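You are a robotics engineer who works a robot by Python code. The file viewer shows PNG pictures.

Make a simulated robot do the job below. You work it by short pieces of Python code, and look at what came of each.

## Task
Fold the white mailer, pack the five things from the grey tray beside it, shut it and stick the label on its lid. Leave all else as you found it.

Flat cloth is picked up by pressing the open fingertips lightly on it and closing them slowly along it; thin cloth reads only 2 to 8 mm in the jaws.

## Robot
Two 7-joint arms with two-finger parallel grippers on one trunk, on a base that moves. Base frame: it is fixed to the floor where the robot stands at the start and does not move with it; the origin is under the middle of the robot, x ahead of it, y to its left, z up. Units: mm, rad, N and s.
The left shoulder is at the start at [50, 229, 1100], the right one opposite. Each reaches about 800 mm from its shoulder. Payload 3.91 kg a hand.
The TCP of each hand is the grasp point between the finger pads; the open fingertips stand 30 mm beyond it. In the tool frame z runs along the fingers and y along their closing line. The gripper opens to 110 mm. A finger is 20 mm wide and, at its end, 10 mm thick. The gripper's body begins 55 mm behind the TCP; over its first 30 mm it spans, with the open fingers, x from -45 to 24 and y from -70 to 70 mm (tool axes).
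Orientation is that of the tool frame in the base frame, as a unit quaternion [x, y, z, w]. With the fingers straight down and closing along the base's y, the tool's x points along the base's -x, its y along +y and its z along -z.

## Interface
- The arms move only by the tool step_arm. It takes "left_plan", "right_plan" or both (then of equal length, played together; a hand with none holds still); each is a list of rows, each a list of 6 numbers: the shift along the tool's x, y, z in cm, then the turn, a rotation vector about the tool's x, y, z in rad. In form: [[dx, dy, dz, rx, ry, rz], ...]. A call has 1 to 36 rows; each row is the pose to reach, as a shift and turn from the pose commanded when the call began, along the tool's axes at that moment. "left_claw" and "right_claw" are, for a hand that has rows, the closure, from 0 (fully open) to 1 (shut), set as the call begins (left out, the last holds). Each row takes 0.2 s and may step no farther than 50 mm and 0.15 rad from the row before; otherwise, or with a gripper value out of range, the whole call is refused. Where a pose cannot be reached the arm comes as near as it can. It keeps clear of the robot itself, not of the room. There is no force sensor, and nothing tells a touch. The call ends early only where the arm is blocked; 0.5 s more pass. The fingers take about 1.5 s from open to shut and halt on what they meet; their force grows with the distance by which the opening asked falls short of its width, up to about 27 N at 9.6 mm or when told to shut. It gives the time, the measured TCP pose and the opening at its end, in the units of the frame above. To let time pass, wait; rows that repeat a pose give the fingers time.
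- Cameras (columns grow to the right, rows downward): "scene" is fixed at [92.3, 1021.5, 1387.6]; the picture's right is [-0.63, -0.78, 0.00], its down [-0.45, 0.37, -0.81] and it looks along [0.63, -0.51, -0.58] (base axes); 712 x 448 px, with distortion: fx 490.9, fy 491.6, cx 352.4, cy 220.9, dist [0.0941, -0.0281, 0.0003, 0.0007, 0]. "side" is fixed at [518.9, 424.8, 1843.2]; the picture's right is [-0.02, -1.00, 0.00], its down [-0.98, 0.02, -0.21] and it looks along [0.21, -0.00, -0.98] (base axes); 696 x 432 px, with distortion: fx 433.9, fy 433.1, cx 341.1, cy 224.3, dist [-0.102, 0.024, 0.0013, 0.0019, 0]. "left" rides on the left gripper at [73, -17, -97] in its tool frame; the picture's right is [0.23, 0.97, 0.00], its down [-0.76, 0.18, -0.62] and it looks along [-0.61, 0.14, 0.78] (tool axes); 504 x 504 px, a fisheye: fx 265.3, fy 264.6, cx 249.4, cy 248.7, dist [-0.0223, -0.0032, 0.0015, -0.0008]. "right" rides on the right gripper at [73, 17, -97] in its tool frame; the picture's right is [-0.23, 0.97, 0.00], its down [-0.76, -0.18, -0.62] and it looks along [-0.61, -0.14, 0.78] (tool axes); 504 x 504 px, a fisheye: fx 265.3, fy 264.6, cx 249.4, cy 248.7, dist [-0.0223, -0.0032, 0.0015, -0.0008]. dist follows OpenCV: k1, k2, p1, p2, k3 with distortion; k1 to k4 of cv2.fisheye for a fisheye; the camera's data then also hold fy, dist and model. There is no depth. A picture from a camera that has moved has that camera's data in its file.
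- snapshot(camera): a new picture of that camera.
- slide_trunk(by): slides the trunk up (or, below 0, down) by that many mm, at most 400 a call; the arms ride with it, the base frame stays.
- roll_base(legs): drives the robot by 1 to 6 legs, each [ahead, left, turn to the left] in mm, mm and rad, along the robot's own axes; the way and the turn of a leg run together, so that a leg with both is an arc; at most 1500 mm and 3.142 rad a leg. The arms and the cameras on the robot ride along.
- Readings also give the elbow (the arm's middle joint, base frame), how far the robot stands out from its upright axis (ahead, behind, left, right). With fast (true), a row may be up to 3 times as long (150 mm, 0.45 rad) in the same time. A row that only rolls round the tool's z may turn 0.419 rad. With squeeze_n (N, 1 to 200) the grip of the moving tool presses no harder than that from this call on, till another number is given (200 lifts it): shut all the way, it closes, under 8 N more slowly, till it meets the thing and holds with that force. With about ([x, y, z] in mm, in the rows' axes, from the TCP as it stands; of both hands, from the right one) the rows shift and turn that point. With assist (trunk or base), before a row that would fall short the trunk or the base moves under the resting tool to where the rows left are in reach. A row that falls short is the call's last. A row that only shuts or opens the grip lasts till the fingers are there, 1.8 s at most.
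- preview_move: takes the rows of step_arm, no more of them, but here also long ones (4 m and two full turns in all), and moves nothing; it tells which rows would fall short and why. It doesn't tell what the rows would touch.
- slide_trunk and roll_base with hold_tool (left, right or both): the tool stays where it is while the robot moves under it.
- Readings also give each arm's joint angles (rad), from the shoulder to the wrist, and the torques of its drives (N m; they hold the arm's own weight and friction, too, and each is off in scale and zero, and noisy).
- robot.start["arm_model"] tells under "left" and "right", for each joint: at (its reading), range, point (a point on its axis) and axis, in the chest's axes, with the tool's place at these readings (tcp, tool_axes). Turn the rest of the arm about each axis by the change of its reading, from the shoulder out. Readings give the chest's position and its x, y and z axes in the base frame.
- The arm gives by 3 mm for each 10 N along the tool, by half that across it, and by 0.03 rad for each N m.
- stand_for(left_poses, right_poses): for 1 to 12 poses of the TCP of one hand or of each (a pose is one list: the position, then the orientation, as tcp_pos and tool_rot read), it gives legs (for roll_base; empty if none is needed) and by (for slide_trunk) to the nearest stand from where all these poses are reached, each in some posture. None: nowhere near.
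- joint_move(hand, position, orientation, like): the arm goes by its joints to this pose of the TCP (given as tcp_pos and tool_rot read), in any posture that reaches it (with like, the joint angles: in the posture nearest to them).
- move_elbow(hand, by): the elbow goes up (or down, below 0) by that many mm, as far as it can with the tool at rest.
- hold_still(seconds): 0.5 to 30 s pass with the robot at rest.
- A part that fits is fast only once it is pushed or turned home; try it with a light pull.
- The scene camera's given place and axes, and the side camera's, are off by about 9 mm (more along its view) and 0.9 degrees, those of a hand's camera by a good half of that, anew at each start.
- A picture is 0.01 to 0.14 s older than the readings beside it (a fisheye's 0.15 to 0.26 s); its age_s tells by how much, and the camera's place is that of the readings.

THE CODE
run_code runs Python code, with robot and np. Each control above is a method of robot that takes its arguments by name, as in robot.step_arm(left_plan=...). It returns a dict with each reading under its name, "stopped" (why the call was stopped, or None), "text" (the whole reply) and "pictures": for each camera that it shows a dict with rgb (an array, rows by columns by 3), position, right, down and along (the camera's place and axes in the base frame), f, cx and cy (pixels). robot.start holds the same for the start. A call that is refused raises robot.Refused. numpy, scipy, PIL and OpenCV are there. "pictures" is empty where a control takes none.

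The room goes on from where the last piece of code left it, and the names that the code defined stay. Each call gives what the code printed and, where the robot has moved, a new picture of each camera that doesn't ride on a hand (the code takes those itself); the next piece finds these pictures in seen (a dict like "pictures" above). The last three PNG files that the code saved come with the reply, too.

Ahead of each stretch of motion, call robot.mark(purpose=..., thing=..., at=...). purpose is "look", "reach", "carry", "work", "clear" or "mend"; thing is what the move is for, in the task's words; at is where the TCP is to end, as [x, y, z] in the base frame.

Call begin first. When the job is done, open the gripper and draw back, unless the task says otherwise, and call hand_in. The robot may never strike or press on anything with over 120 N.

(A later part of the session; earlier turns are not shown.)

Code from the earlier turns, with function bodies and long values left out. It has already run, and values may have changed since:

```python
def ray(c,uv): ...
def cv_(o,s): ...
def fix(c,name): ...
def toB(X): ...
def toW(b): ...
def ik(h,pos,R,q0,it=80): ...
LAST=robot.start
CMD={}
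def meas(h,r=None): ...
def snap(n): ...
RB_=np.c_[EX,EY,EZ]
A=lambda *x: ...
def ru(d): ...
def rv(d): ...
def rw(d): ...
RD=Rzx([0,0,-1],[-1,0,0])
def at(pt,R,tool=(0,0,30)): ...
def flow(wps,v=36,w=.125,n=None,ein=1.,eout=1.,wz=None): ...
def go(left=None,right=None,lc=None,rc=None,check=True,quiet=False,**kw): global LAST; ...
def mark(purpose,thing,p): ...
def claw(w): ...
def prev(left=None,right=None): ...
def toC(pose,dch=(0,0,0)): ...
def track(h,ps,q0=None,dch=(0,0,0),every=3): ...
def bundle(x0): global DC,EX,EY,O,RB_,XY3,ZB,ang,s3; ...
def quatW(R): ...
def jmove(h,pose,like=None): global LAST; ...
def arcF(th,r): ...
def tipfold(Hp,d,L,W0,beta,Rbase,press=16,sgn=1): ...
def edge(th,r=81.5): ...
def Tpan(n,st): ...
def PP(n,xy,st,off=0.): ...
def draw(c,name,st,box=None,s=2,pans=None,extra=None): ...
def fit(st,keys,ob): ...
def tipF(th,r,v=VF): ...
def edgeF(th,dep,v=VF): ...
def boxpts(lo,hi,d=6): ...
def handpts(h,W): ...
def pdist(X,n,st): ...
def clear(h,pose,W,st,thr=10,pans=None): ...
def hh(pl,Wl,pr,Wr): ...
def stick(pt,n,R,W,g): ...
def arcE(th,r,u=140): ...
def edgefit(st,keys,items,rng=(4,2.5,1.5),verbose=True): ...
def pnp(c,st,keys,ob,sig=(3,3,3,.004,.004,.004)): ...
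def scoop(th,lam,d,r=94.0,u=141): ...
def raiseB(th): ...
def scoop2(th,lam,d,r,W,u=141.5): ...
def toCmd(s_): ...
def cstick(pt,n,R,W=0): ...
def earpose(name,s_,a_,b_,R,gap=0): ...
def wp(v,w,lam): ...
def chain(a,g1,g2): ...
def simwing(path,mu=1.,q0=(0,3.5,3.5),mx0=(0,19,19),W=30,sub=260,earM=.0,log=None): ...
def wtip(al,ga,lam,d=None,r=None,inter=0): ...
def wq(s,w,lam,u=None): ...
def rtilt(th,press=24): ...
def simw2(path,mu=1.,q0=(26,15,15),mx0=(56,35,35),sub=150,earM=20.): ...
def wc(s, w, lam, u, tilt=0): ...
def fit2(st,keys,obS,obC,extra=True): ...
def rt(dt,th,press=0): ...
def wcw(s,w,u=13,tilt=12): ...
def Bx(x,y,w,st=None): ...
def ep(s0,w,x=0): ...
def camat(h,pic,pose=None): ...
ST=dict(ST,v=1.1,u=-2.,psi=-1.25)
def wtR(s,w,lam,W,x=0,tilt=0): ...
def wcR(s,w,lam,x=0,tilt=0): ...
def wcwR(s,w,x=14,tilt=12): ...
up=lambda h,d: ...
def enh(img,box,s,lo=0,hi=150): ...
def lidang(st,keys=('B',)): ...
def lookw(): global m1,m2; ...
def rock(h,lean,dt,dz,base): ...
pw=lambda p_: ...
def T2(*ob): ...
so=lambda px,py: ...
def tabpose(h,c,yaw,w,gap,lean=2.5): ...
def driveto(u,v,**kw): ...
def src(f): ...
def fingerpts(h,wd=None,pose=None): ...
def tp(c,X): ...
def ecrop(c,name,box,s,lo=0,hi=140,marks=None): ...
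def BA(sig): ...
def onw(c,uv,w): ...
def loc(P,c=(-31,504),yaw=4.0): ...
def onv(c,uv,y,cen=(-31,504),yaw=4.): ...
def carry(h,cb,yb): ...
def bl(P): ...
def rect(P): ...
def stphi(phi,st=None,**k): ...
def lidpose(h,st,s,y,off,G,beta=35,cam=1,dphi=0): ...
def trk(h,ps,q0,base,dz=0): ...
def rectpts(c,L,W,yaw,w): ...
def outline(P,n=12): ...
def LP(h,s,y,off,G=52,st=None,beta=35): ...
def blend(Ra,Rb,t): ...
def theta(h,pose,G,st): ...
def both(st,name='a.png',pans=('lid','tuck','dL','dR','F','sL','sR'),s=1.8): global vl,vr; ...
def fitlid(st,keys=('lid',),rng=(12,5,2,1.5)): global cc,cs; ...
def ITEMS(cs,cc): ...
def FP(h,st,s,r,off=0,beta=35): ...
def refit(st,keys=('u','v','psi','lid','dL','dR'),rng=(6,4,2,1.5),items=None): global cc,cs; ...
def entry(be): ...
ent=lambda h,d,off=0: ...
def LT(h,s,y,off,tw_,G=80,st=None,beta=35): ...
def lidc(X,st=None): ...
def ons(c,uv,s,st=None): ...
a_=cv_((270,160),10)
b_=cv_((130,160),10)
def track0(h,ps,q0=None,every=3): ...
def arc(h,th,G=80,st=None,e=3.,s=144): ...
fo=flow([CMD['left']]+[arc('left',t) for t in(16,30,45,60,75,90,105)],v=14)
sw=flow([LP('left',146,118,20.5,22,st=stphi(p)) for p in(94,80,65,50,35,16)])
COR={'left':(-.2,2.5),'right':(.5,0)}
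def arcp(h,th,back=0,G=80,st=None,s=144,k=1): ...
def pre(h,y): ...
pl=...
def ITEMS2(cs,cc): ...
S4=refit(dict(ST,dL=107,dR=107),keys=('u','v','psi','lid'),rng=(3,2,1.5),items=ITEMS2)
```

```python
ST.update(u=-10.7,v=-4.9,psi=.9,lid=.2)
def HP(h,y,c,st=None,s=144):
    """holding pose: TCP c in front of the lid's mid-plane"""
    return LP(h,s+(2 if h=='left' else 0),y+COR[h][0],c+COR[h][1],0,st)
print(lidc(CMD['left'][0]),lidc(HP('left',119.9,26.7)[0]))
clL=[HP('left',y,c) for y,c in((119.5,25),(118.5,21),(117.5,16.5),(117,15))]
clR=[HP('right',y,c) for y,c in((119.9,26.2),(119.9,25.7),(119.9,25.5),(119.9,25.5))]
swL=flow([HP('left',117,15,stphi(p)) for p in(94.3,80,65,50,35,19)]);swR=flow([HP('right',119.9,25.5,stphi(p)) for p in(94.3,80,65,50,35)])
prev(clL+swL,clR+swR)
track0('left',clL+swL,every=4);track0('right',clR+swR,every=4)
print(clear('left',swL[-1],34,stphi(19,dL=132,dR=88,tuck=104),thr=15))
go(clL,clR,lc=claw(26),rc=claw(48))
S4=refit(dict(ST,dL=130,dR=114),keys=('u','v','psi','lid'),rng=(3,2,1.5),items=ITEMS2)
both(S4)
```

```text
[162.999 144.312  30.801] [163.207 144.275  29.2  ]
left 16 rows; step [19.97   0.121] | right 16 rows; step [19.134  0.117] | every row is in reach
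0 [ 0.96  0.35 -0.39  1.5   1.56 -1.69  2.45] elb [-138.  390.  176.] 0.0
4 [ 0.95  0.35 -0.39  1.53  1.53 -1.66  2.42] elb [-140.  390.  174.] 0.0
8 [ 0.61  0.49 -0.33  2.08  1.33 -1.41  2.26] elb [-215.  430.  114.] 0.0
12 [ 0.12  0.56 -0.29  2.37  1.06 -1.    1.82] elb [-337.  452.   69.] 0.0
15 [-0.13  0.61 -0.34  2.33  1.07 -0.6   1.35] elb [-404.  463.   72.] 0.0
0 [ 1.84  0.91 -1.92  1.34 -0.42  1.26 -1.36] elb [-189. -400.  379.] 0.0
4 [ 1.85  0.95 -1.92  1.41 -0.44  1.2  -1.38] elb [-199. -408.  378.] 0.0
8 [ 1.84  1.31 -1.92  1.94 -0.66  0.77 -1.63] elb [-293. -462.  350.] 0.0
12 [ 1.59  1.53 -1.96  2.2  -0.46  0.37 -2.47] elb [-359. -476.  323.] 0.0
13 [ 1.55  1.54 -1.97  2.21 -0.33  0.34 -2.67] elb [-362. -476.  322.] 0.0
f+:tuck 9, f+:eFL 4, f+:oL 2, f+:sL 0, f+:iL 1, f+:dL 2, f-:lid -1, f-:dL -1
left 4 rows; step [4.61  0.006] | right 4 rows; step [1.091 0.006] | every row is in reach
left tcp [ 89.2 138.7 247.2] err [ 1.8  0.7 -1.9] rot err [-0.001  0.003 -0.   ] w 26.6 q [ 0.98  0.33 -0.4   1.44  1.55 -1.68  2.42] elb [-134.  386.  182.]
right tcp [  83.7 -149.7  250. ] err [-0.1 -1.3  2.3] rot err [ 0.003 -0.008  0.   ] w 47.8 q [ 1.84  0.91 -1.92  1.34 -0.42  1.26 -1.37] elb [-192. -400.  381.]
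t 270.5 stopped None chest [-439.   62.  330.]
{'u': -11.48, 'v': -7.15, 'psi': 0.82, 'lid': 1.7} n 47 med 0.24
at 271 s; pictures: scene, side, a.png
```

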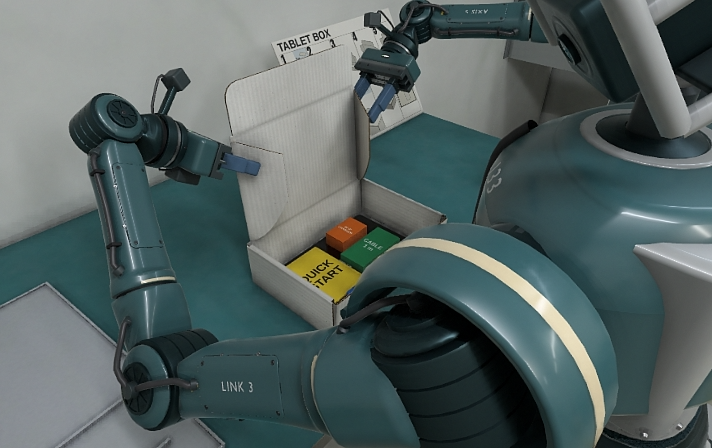

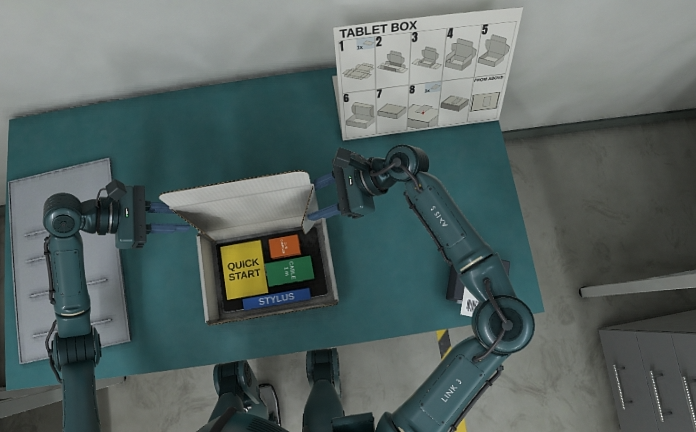

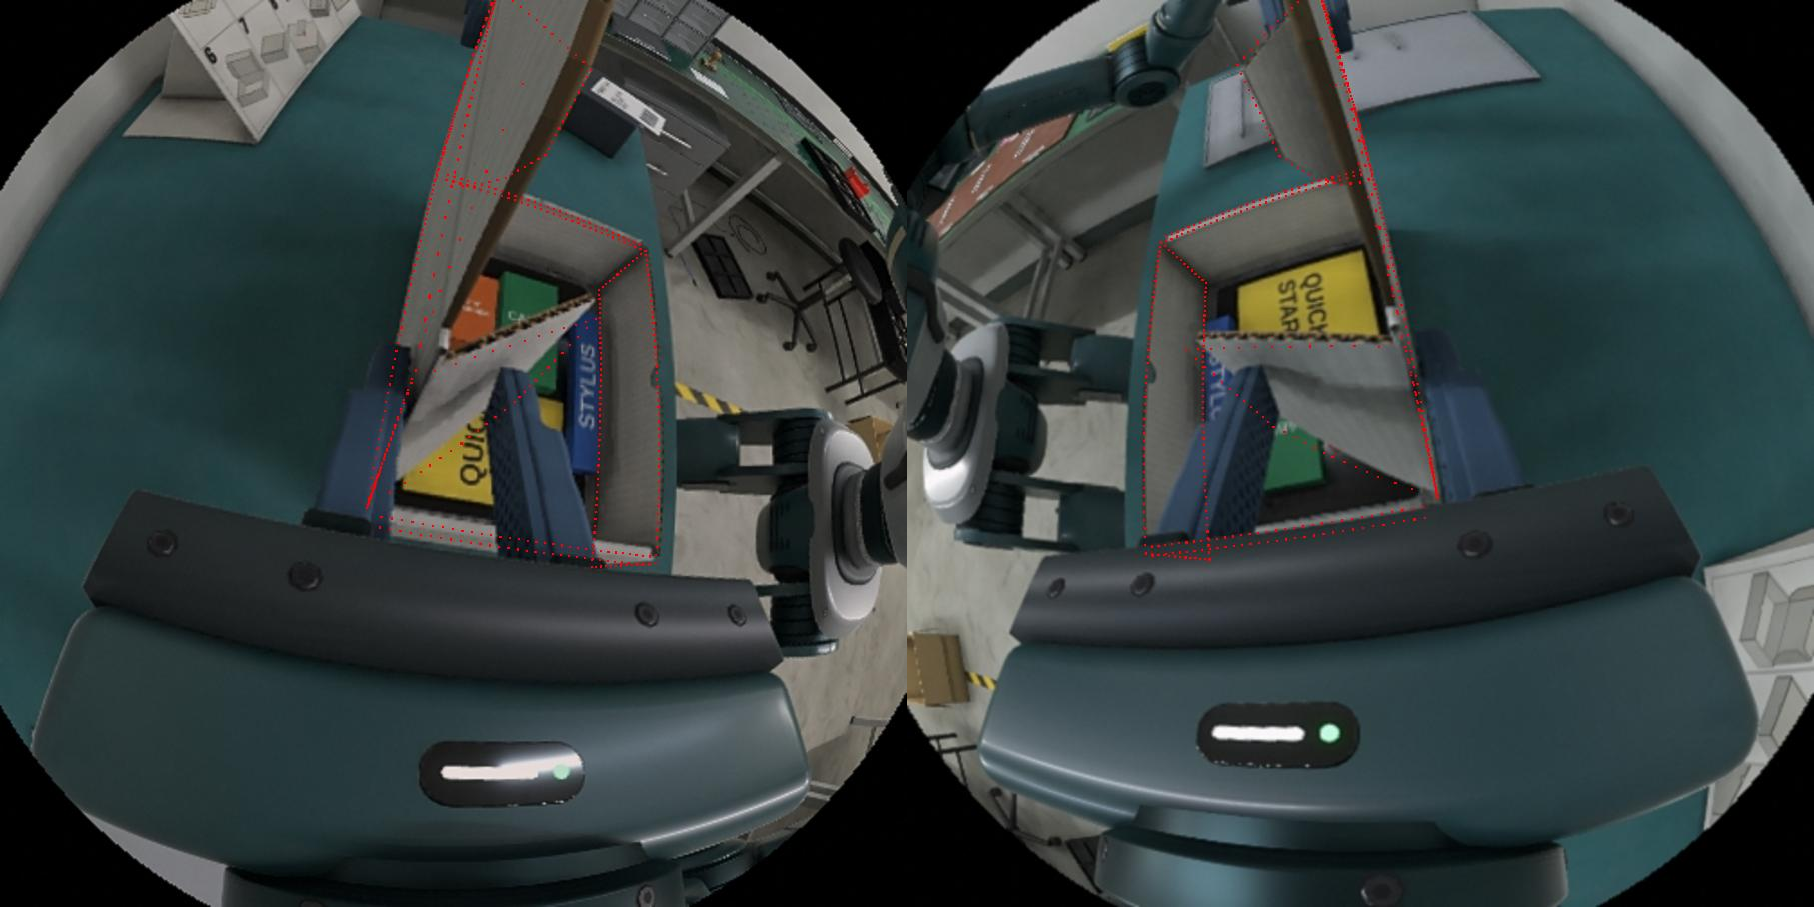

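```python
ST.update(u=-11.3,v=-4.9,psi=.85,lid=1.7,dL=135,dR=112)
def onlid(pose,st0,st1):
    M=Tpan('lid',st1)@np.linalg.inv(Tpan('lid',st0));return (M[:3,:3]@pose[0]+M[:3,3],M[:3,:3]@pose[1])
H0={h:CMD[h] for h in CMD};SH=dict(ST)
sw={h:flow([onlid(H0[h],SH,stphi(p)) for p in(92.8,80,67,54,40)],w=.11,ein=1.5,eout=1.5) for h in H0}
mark('work','mailer lid',sw['left'][-1][0])
go(sw['left'],sw['right'])
S4=refit(stphi(40),keys=('u','v','psi','lid'),rng=(4,2,1.5),items=lambda cs,cc:[(cs,'tuck',(455,-110),(455,110)),(cs,'tuck',(380,132.5),(436,132.5)),(cs,'tuck',(380,-132.5),(436,-132.5)),(cs,'B',(182.5,-130),(182.5,130)),(cc,'oL',(-90,148.3),(90,148.3))])
both(S4)
```

```text
left 11 rows; step [16.833  0.102] | right 11 rows; step [16.732  0.102] | every row is in reach
left tcp [-39.8 136.  180.3] err [ 1.6 -0.2 -0.1] rot err [-0.002 -0.002 -0.002] w 27.3 q [ 0.23  0.55 -0.29  2.34  1.11 -1.1   1.93] elb [-310.  447.   76.]
right tcp [ -41.9 -152.8  173.3] err [-1.1 -2.5 -0. ] rot err [ 0.002 -0.01   0.   ] w 48.2 q [ 1.62  1.52 -1.93  2.19 -0.56  0.41 -2.28] elb [-356. -478.  324.]
t 273.4 stopped None chest [-439.   62.  331.]
{'u': -12.55, 'v': -7.11, 'psi': 1.34, 'lid': 53.67} n 34 med 0.26
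at 273 s; pictures: scene, side, a.png
```

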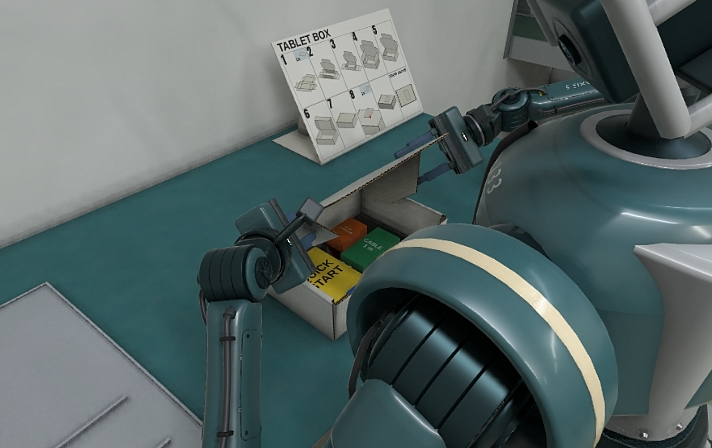

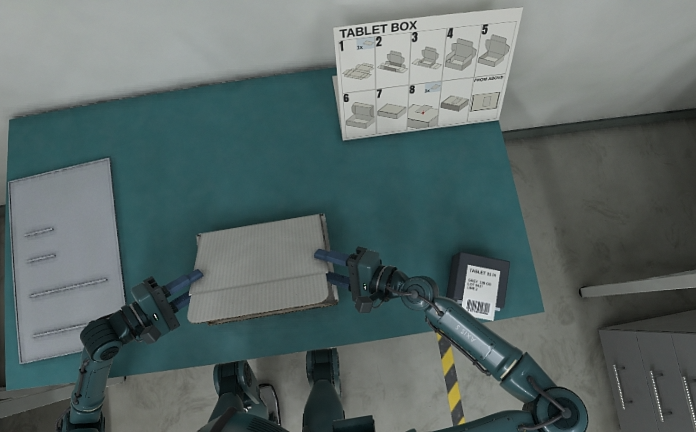

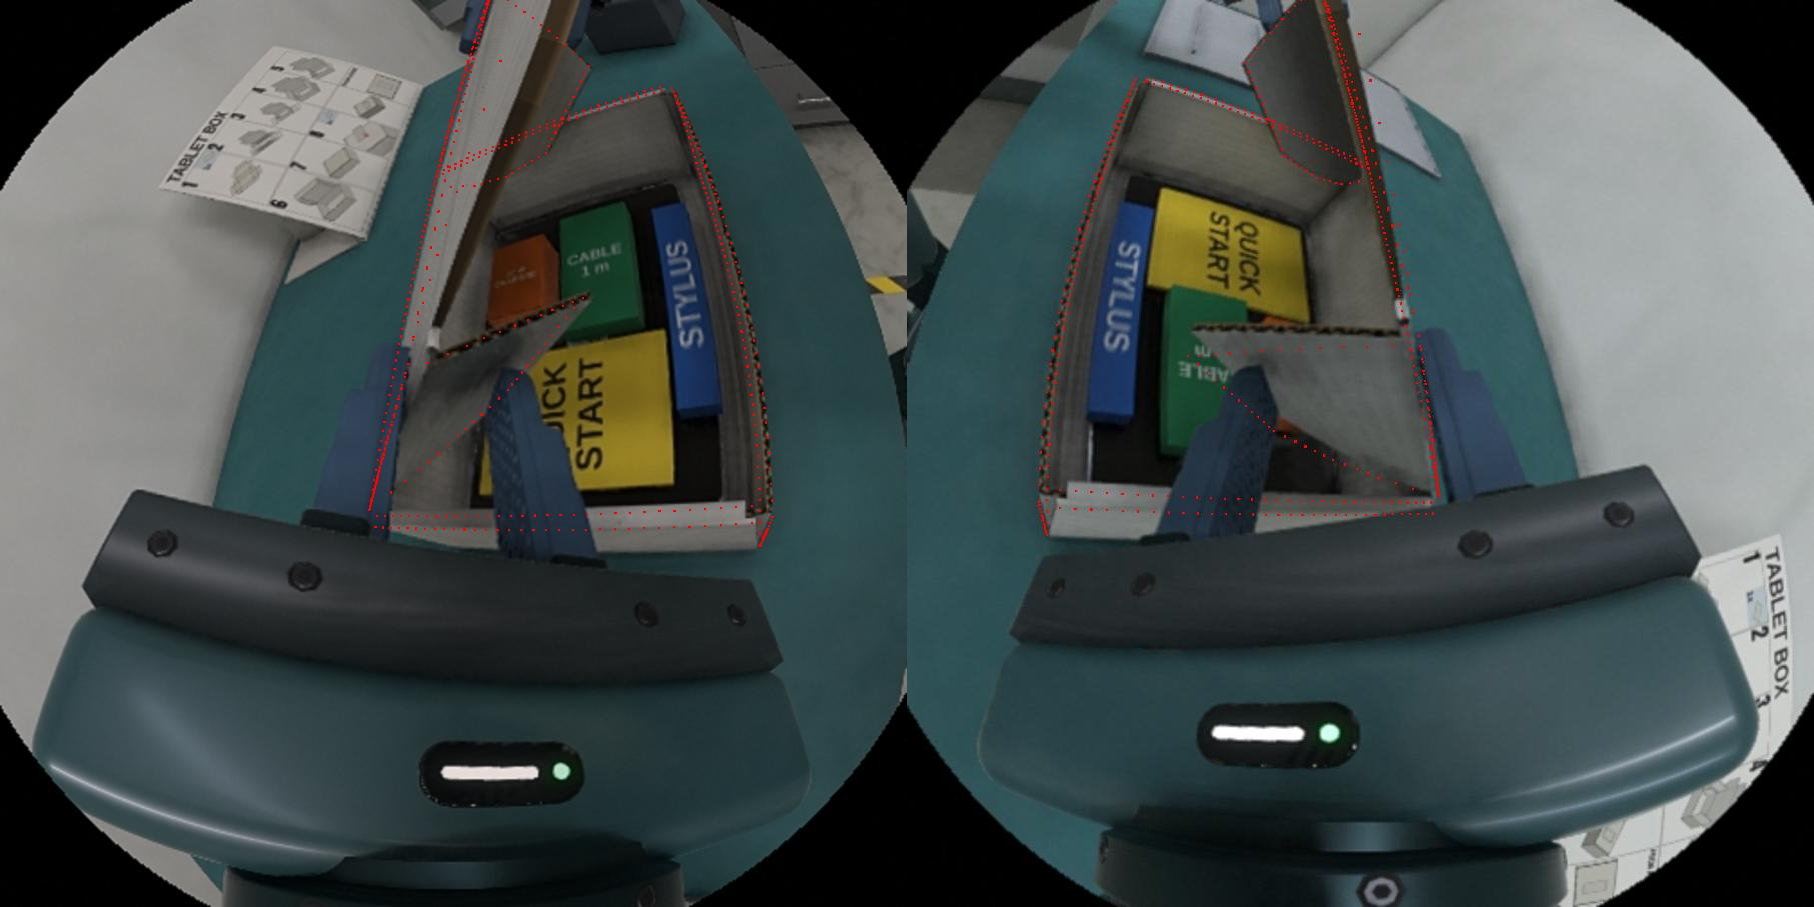

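```python
ST.update(u=-12.3,v=-4.9,psi=1.2,lid=53.7,dL=135,dR=88)
H1=CMD['left'];SH1=dict(ST);ph1=180-ST['B']-ST['lid']
RT=rw(ST['psi'])@ru(24)@rv(-14)@RD
FT=np.array([[x,y,z] for x in(-10,10) for y,z in((0,30),(6,30),(-6,30),(8.8,28.8),(-8.8,28.8),(10,26),(-10,26))])
def TP(st,r=52,y=88,gap=0,R=RT):
    T_=Tpan('tuck',st);ez=T_[:3,2];d=((FT-A(0,0,30))@R.T@ez).max()
    return at(PP('tuck',(376.5+r,y),st,-1.5-gap-d),R)
R0_=CMD['right'];out1=(R0_[0]-R0_[1]@A(0,0,52)+Tpan('lid',ST)[:3,2]*1,R0_[1])
wd=flow([R0_,out1],v=22,ein=1.2,eout=.3)
S_=dict(ST,tuck=0)
ap=flow([out1,at(A(-50,-185,235),blend(R0_[1],RT,.45)),at(A(-72,-90,288),blend(R0_[1],RT,.85)),TP(S_,y=55,gap=28),TP(S_,gap=6)],v=40,w=.13,ein=.5,eout=1.3)
for i,p in enumerate(wd+ap): print(i,p[0].round(),clear('right',p,56 if i<len(wd)+1 else max(0,56-14*(i-len(wd))),S_,thr=14),round(hh(H1,27,p,20)))
seq=[(ph1,0),(40,20),(38,40),(35.5,60),(33,78),(30,94),(28,103),(24,104),(19,102)]
sts=[stphi(p,tuck=t) for p,t in seq]
from scipy.interpolate import PchipInterpolator as PI
def tuckrows(seq,n,**k):
    q=np.array(seq,float);d=np.r_[0,np.cumsum(np.hypot(np.diff(q[:,0])*3.6,np.diff(q[:,1])*1.0))];f=PI(d,q)
    t=(np.arange(n)+1)/n;t=.6*t+.4*(3*t*t-2*t**3);Q=f(t*d[-1]);S=[stphi(p,tuck=a) for p,a in Q]
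    return [onlid(H1,SH1,s) for s in S],[TP(s,**k) for s in S],S
tl,tr,SS=tuckrows(seq,14)
for a,b,s in zip(tl,tr,SS): print(round(180-s['B']-s['lid']),round(s['tuck']),b[0].round(),'|',clear('right',b,0,s,thr=10),'|',clear('left',a,27,s,thr=9,pans=['tuck','sL','oL','F']),round(hh(a,27,b,0)),bl(PP('tuck',(455,0),s)))
prev([H1]*len(wd+ap)+tl,wd+ap+tr)
track0('right',wd+ap+tr,every=3);track0('left',tl,every=4)
```

```text
0 [ -43. -155.  175.] f+:lid 4, f+:dR 4, f-:dR -1 229
1 [ -49. -167.  181.] f+:lid 4, f+:dR 4, f-:dR -1 241
2 [ -56. -180.  187.] f+:lid 6, f+:dR 7, f-:dR 4 254
3 [ -63. -193.  192.]  268
4 [ -61. -199.  203.]  273
5 [ -59. -203.  216.]  277
6 [ -58. -206.  229.]  279
7 [ -58. -206.  242.]  281
8 [ -58. -206.  256.]  283
9 [ -61. -197.  271.]  277
10 [ -67. -176.  288.]  264
11 [ -74. -148.  303.]  245
12 [ -78. -113.  313.]  220
13 [-78. -77. 313.]  190
14 [-77. -40. 311.]  160
15 [-76.  -3. 308.]  126
16 [-75.  34. 303.]  93
17 [-85.  61. 292.] f-:tuck 13 66
18 [-90.  70. 286.] f+:tuck 8, f-:tuck 5 56
41 7 [-100.   69.  276.] | f+:tuck 2, f-:tuck -1 |  66 [-107.2   -0.   254.6]
40 16 [-107.   69.  268.] | f+:tuck 2, f-:tuck -1 |  62 [-114.     0.   242.9]
40 25 [-113.   69.  256.] | f+:tuck 2, f-:tuck -0 |  57 [-120.    0.  228.]
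38 36 [-119.   69.  242.] | f+:tuck 2, f-:tuck -1 |  50 [-124.7   -0.   209.6]
37 47 [-122.   69.  225.] | f+:tuck 2, f-:tuck -1 |  43 [-126.4    0.   189.7]
36 58 [-123.   69.  211.] | f+:tuck 2, f-:tuck -1 |  39 [-124.6    0.   169.2]
34 69 [-123.   69.  197.] | f+:tuck 1, f-:tuck -0 |  37 [-119.2   -0.   149.6]
33 80 [-121.   69.  184.] | f+:tuck 1, f-:tuck -1 |  36 [-110.9    0.   131.9]
31 90 [-117.   69.  171.] | f+:tuck 1, f-:tuck -1 |  35 [-100.9    0.   116.5]
29 101 [-112.   69.  159.] | f+:tuck 1, f-:tuck -1 |  37 [-88.7  -0.  103.9]
26 104 [-112.   69.  149.] | f+:tuck 0, f-:tuck -0 |  36 [-85.5  -0.   94.3]
23 104 [-113.   69.  139.] | f+:tuck 0, f-:tuck -0 |  35 [-85.4   0.   84.6]
21 103 [-115.   69.  131.] | f+:tuck 0, f-:tuck -0 |  36 [-86.2  -0.   76.7]
19 102 [-116.   69.  125.] | f+:F 10, f+:tuck 0, f-:F 5, f-:tuck -0 | f+:sL 6, f+:oL 7 36 [-87.4  -0.   70.3]
left 33 rows; step [8.198 0.05 ] | right 33 rows; step [36.936  0.12 ] | every row is in reach
0 [ 1.62  1.54 -1.93  2.19 -0.58  0.43 -2.26] elb [-360. -477.  325.] 0.0
3 [ 1.66  1.69 -1.89  2.19 -0.57  0.6  -2.26] elb [-407. -477.  323.] 0.0
6 [ 1.73  1.64 -1.72  2.14 -0.81  0.88 -2.16] elb [-391. -478.  327.] 0.0
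9 [ 1.85  1.53 -1.59  2.13 -0.96  1.13 -2.12] elb [-357. -476.  339.] 0.0
12 [ 1.98  1.22 -1.5   2.23 -1.11  1.26 -1.89] elb [-275. -452.  382.] 0.0
15 [ 2.03  0.78 -1.54  2.18 -1.28  1.22 -1.64] elb [-180. -372.  435.] 0.0
18 [ 2.03  0.53 -1.58  2.15 -1.39  1.14 -1.43] elb [-140. -306.  454.] 0.0
21 [ 2.01  0.52 -1.62  2.26 -1.49  1.09 -1.31] elb [-136. -305.  449.] 0.0
24 [ 1.95  0.5  -1.72  2.33 -1.67  1.04 -1.2 ] elb [-126. -300.  431.] 0.0
27 [ 1.87  0.49 -1.8   2.33 -1.82  1.   -1.16] elb [-116. -295.  409.] 0.0
30 [ 1.8   0.47 -1.87  2.31 -1.95  0.97 -1.14] elb [-110. -292.  388.] 0.0
32 [ 1.76  0.46 -1.89  2.32 -2.01  0.97 -1.1 ] elb [-107. -289.  379.] 0.0
0 [ 0.22  0.56 -0.29  2.34  1.11 -1.1   1.93] elb [-311.  449.   75.] 0.0
4 [ 0.16  0.56 -0.29  2.36  1.08 -1.04  1.86] elb [-328.  451.   72.] 0.0
8 [ 0.04  0.57 -0.29  2.38  1.04 -0.91  1.71] elb [-359.  454.   68.] 0.0
12 [-0.1   0.6  -0.32  2.35  1.04 -0.67  1.44] elb [-397.  460.   71.] 0.0
13 [-0.13  0.61 -0.33  2.34  1.06 -0.62  1.38] elb [-402.  463.   73.] 0.0
at 273 s; pictures: scene, side
```

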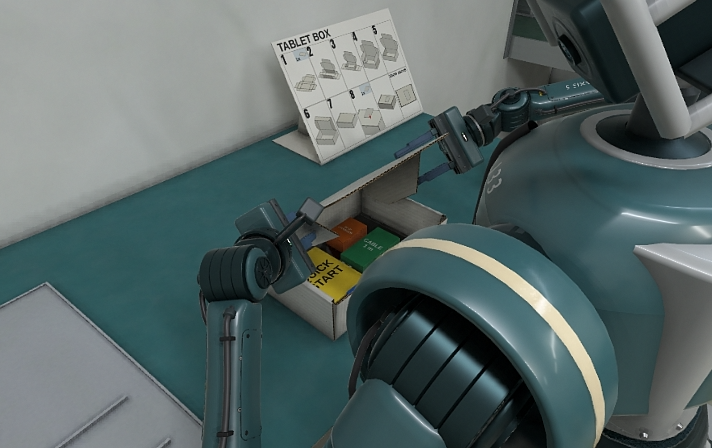

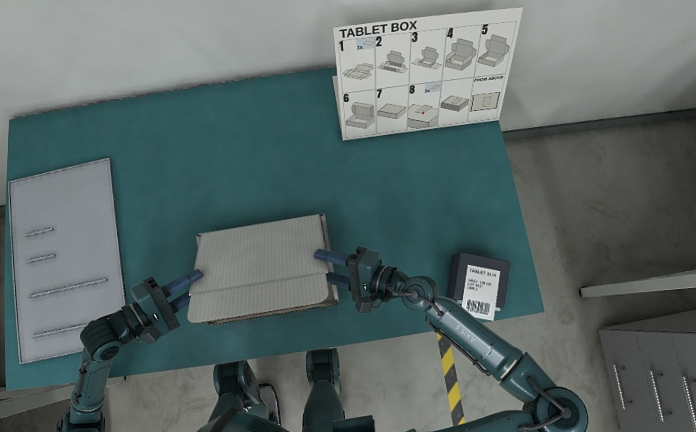

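```python
mark('clear','right dust flap',out1[0])
go(right=wd,rc=claw(56),quiet=True)
ap=flow([CMD['right'],at(A(-52,-183,238),blend(R0_[1],RT,.45)),at(A(-72,-90,286),blend(R0_[1],RT,.85)),TP(S_,y=60,gap=26),TP(S_,y=96,gap=7)],v=42,w=.13,ein=.5,eout=1.3)
print([clear('right',p,max(0,56-10*i),S_,thr=12) for i,p in enumerate(ap)])
mark('reach','mailer tuck flap',ap[-1][0])
go(right=ap,rc=1,squeeze_n=200)
def ITEMS3(cs,cc): return [(cs,'tuck',(455,-110),(455,-10)),(cs,'tuck',(380,132.5),(436,132.5)),(cs,'B',(182.5,-130),(182.5,130)),(cc,'oL',(-90,148.3),(90,148.3)),(cs,'oR',(0,-233),(90,-233))]
S4=refit(ST,keys=('u','v','psi','lid'),rng=(3,2,1.5),items=ITEMS3)
both(S4)
```

```text
right 4 rows; step [15.866  0.   ] | every row is in reach
['', '', '', '', '', '', '', '', '', '', '', '', '', 'f+:tuck 9, f-:tuck 6']
right 14 rows; step [41.348  0.128] | every row is in reach
left tcp [-40.3 136.9 179.5] err [ 1.1  0.8 -0.9] rot err [ 0.001  0.003 -0.004] w 26.9 q [ 0.23  0.56 -0.29  2.34  1.12 -1.11  1.93] elb [-310.  446.   73.]
right tcp [-89.1  76.7 287.4] err [ 0.7 -1.   1. ] rot err [ 0.    -0.008 -0.001] w 0.2 q [ 2.08  0.5  -1.62  2.13 -1.38  1.11 -1.43] elb [-140. -299.  464.]
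t 277.7 stopped None chest [-440.   62.  328.]
{'u': -12.94, 'v': -8.78, 'psi': -0.27, 'lid': 51.93} n 22 med 0.52
at 278 s; pictures: scene, side, a.png
```

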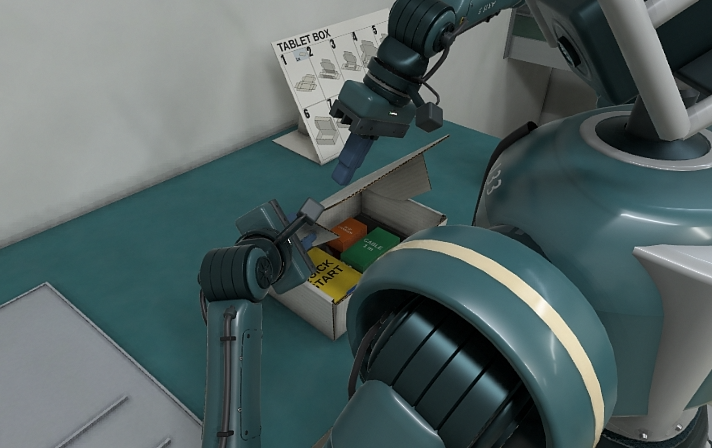

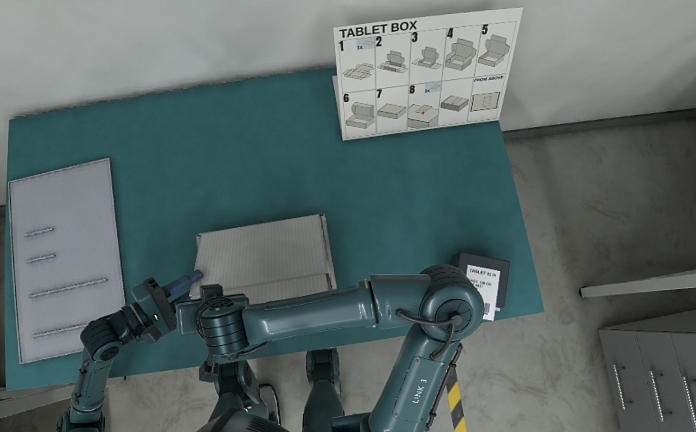

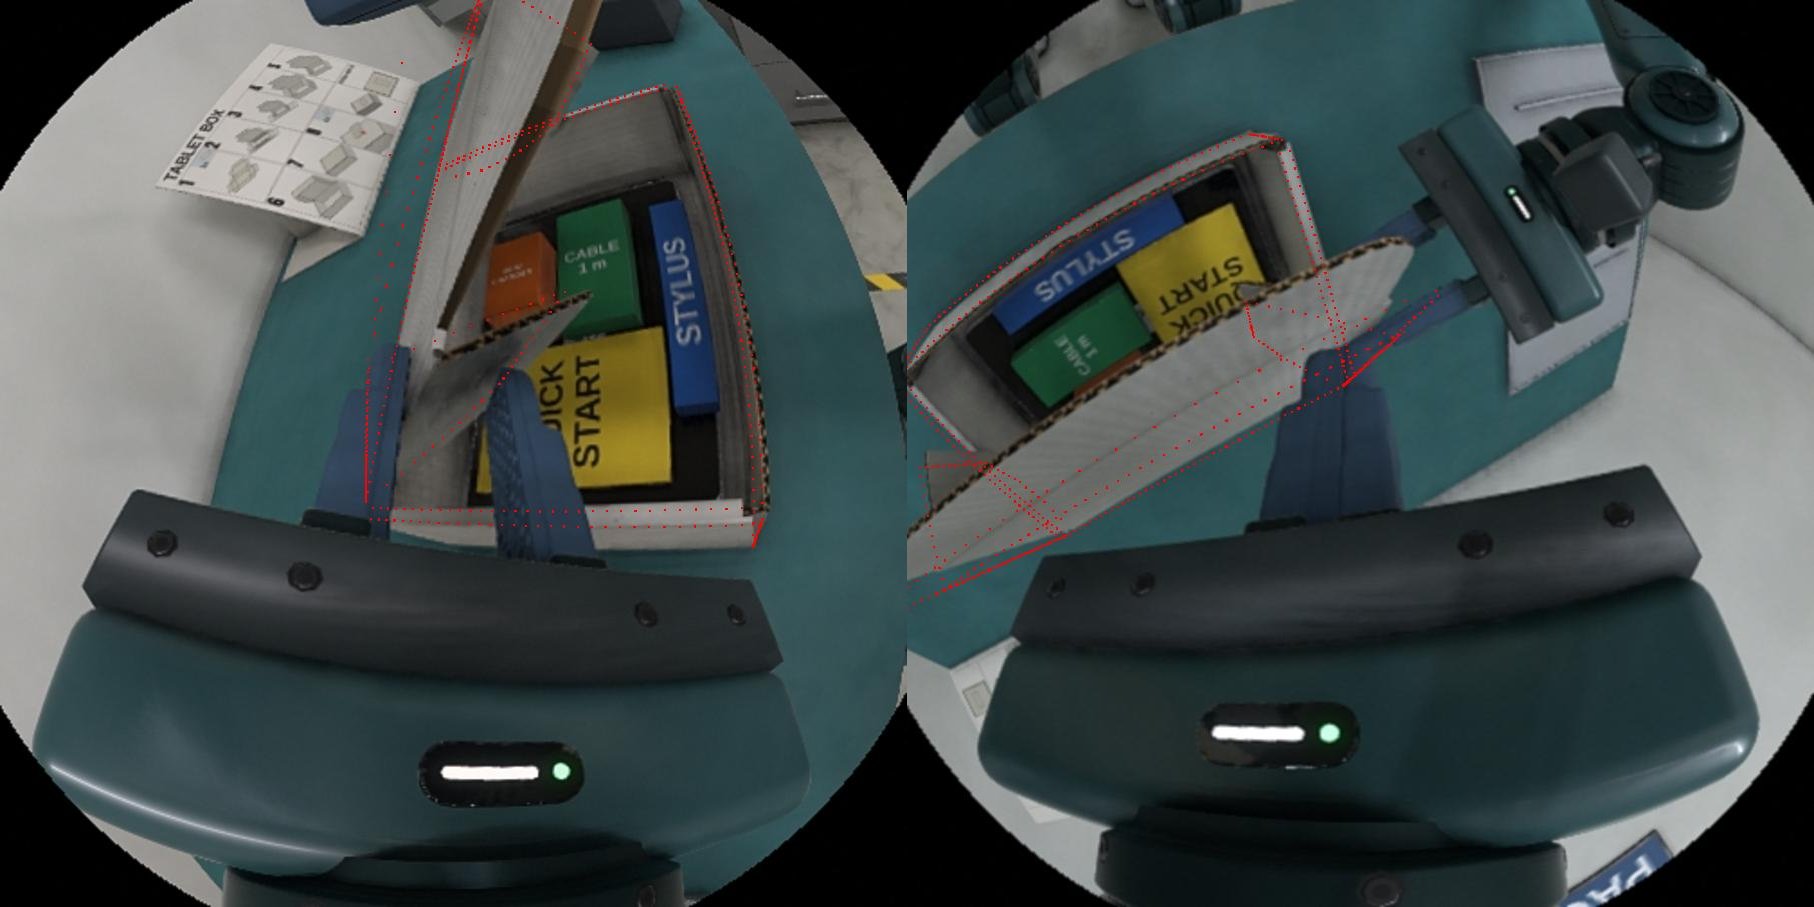

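```python
tl,tr,SS=tuckrows(seq,14,y=96)
k=7
print([(round(180-s['B']-s['lid']),round(s['tuck'])) for s in SS])
mark('work','mailer tuck flap',tr[-1][0])
go([H1]+tl[:k],[TP(S_,y=96,gap=0)]+tr[:k])
both(SS[k-1])
```

```text
[(41, 7), (40, 16), (40, 25), (38, 36), (37, 47), (36, 58), (34, 69), (33, 80), (31, 90), (29, 101), (26, 104), (23, 104), (21, 103), (19, 102)]
left 8 rows; step [4.25  0.026] | right 8 rows; step [16.851  0.   ] | every row is in reach
left tcp [-50.3 135.2 161.5] err [ 1.1 -0.7 -3.4] rot err [ 0.005  0.004 -0.001] w 27.2 q [ 0.11  0.56 -0.29  2.36  1.06 -0.98  1.79] elb [-341.  453.   66.]
right tcp [-124.2   77.1  200.4] err [-1.4  0.1  3.2] rot err [ 0.01  -0.009  0.006] w 0.2 q [ 1.97  0.47 -1.77  2.33 -1.71  0.98 -1.17] elb [-127. -293.  433.]
t 279.8 stopped None chest [-440.   62.  328.]
at 280 s; pictures: scene, side, a.png
```

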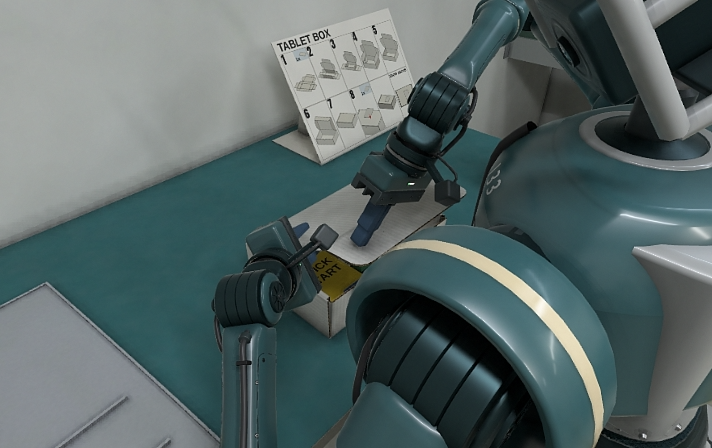

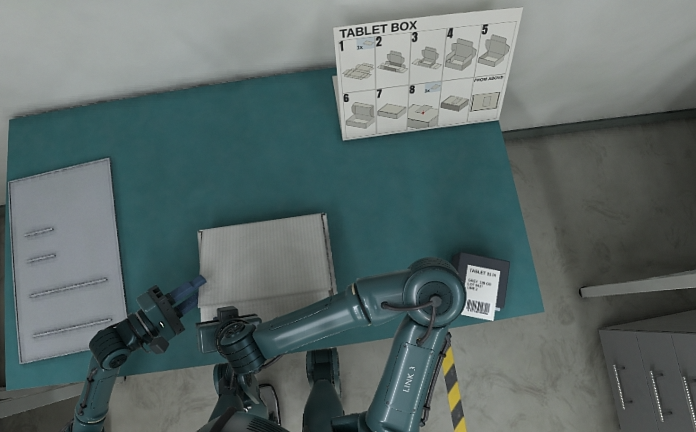

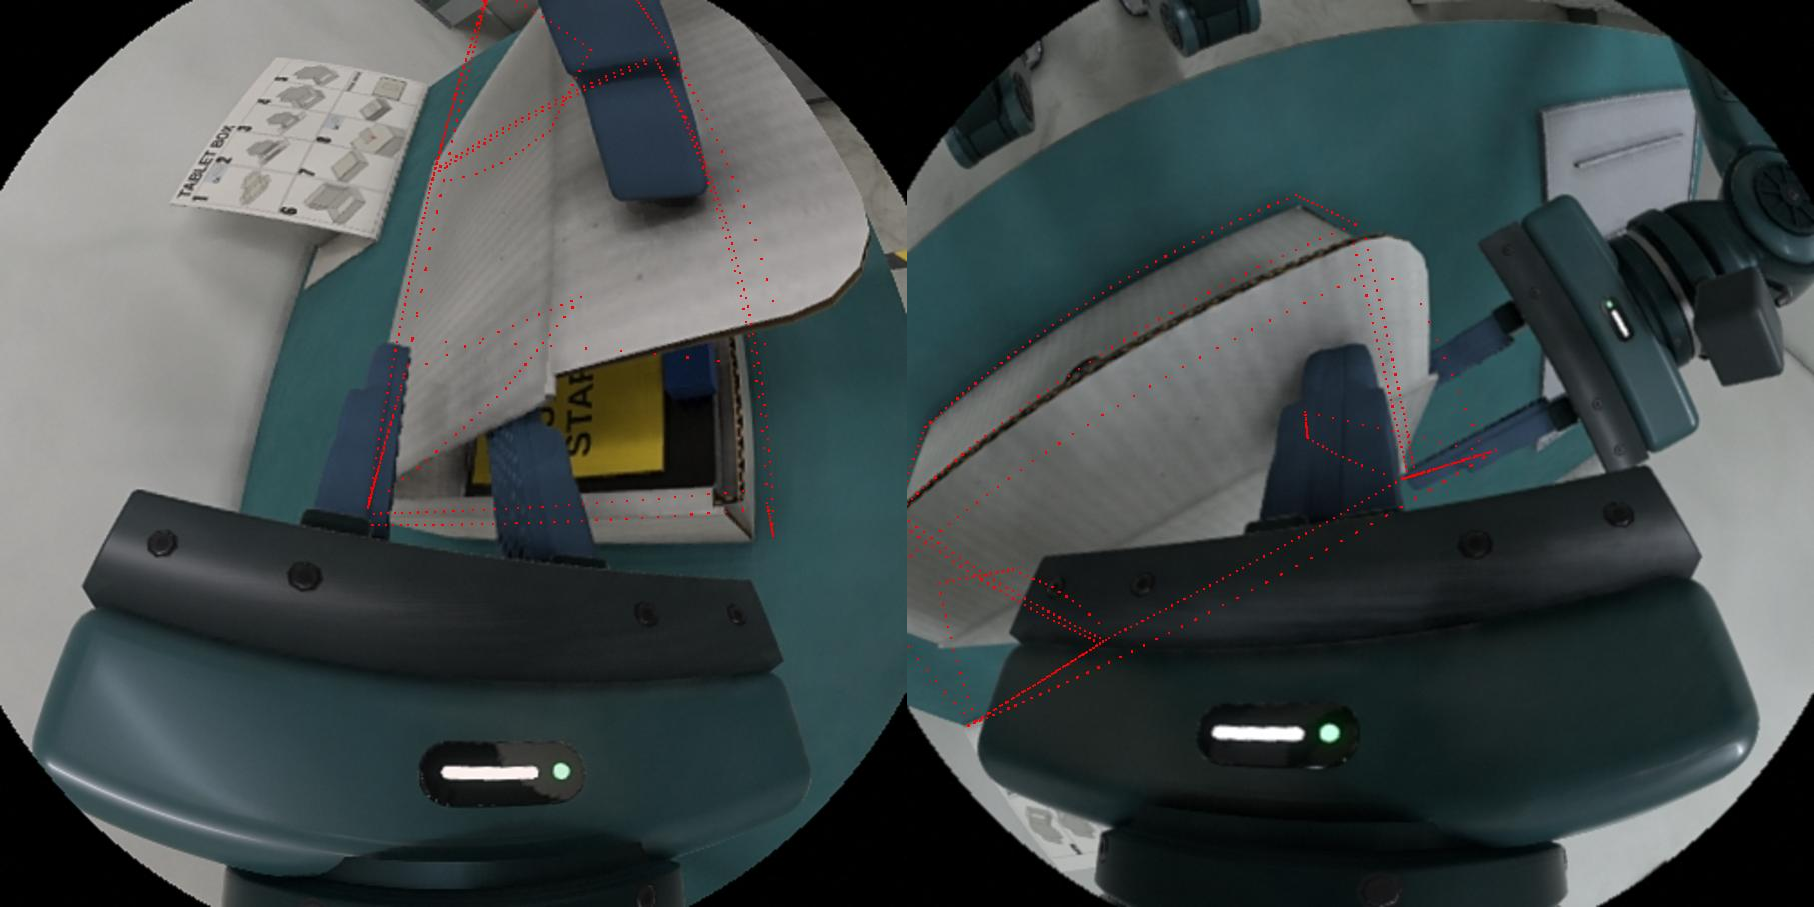

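```python
cs=fix(snap('side'),'side');cc=fix(snap('scene'),'scene')
vl=camat('left',snap('left'),pose=meas('left'));vr=camat('right',snap('right'),pose=meas('right'))
ecrop(cs,'a.png',(170,195,360,345),5.5,hi=210)
ecrop(vl,'b.png',(190,70,500,320),3.4,hi=190)
ecrop(cc,'c.png',(230,165,480,345),4.2,hi=220)
```

```text
at 280 s; pictures: a.png, b.png, c.png
```

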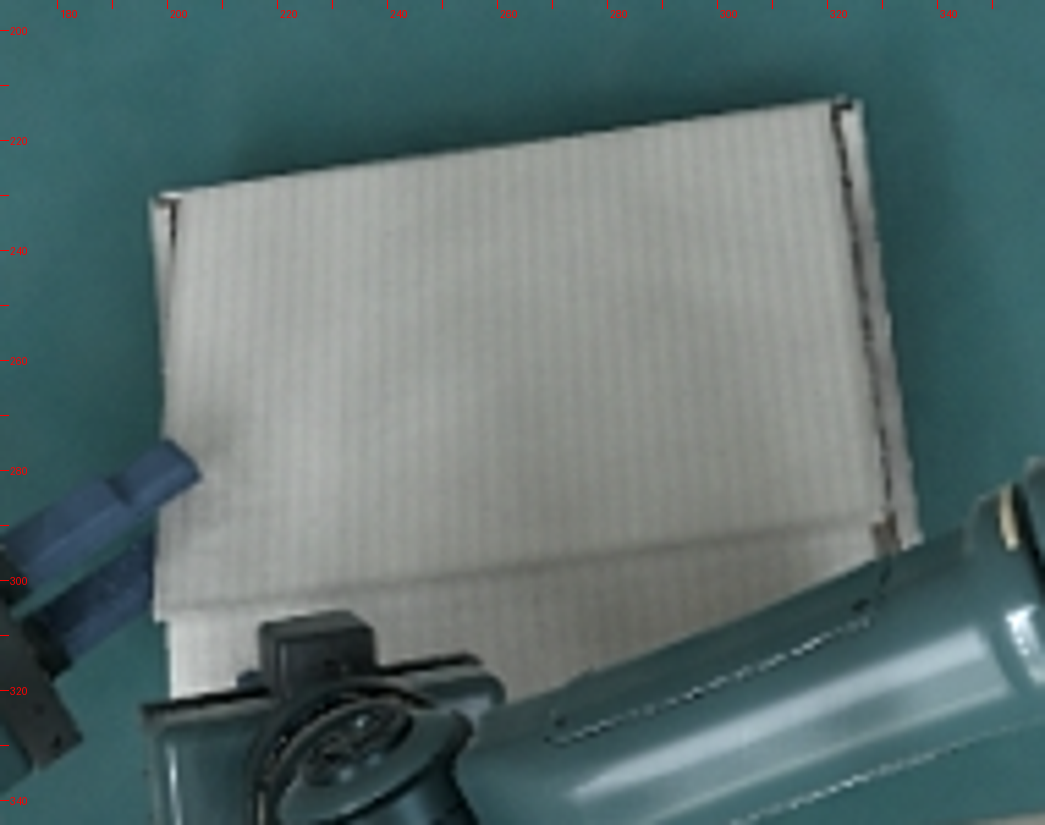

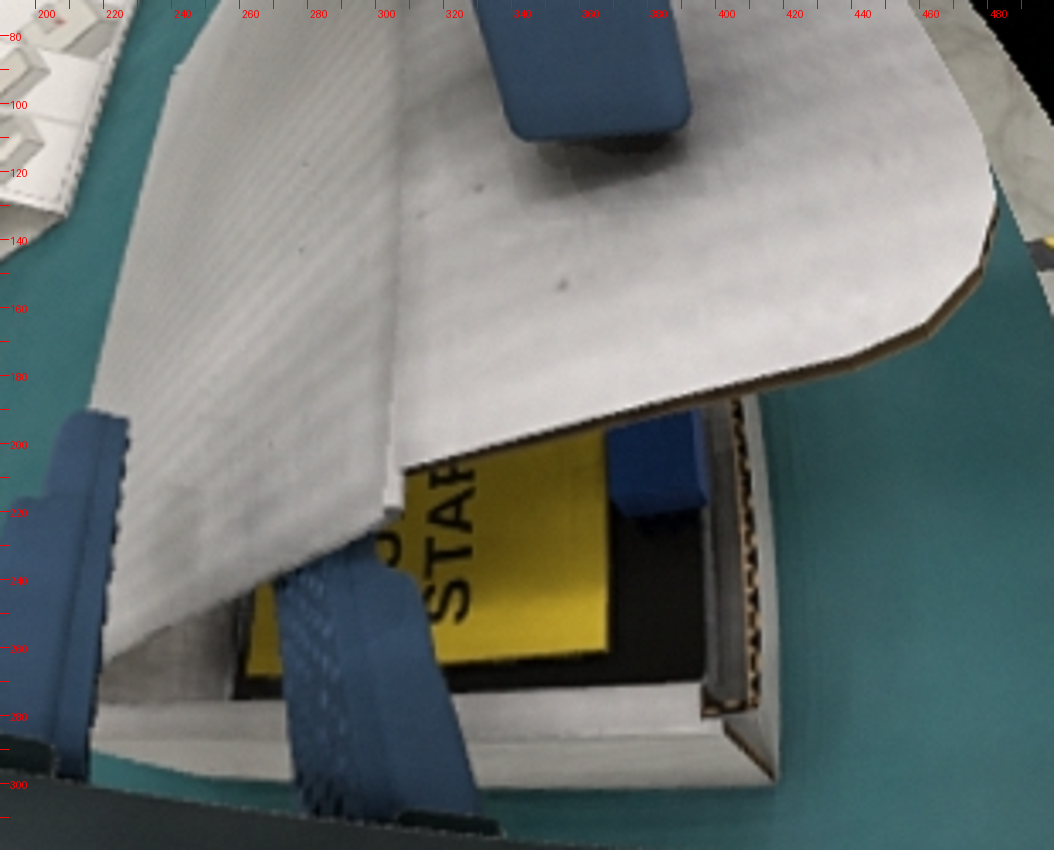

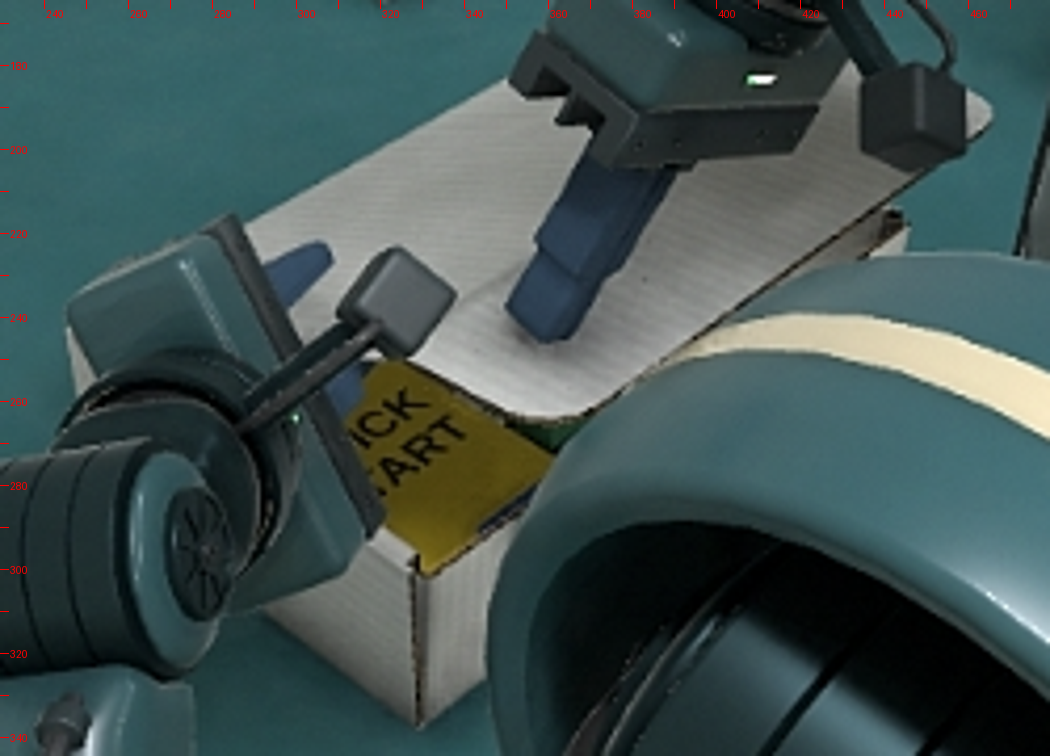

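```python
a_=cv_((170,195),5.5);b_=cv_((190,70),3.4);c__=cv_((230,165),4.2)
def shifted(c,dv=2.3): c=dict(c);c['position']=c['position']+RB_@A(0,dv,0);return c
csx,ccx=shifted(cs),shifted(cc)
ob=[(csx,'oL',(100,233),a_(154,200)),(csx,'oR',(100,-233),a_(858,101)),(csx,'lid',(376.5,138),a_(155,618)),(csx,'B',(182.5,146),a_(161,193)),(csx,'B',(182.5,-146),a_(848,97)),
(vl,'lid',(376.5,138),b_(398,517)),(vl,'tuck',(438,132.5),b_(853,364)),(vl,'tuck',(455,115),b_(995,205)),(vl,'oL',(-100,148.3),b_(775,782)),(vl,'oL',(-100,233),b_(722,724)),
(ccx,'oL',(-100,148.3),c__(419,726)),(ccx,'oL',(-100,233),c__(417,558)),(ccx,'oR',(-100,-233),c__(906,226))]
S5=fit(dict(ST,lid=65,tuck=38),['u','v','psi','lid','tuck','B','F'][:6],ob)
print('phi',180-S5['B']-S5['lid'])
for n_,X in zip(['far pad','far back','near pad','near back']*2,[None]*0):pass
p,R=meas('left');print('left tip corners',[lidc(x,S5).round(1) for x in fingerpts('left',pose=(p,R))])
T_=Tpan('tuck',S5);p,R=meas('right');print('right tip',(((p+R@A(0,0,30))-T_[:3,3])@T_[:3,:3]-A(376.5,0,0)).round(1))
both(dict(S5,dL=155))
print(LAST['left_joint torques'],LAST['right_joint torques'])
```

```text
{'u': -6.2, 'v': -10.6, 'psi': -0.9, 'lid': 73.4, 'tuck': 16.0, 'B': 84.9} res 7.8
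phi 21.69999999999999
left tip corners [array([148.2, 126.7,   4.4]), array([150.5, 126.6,  14.1]), array([163.8, 114.8,   0.5]), array([166.1, 114.7,  10.2]), array([141.8, 127.1, -22. ]), array([139.5, 127.2, -31.8]), array([157.4, 115.2, -25.9]), array([155.1, 115.3, -35.7])]
right tip [ 40.1  98.2 -13.4]
[9.76, 0.1, 4.11, 7.8, 1.09, 2.8, 0.16] [11.05, -0.08, 2.62, -0.63, -0.17, 1.04, 0.09]
at 280 s; pictures: a.png
```

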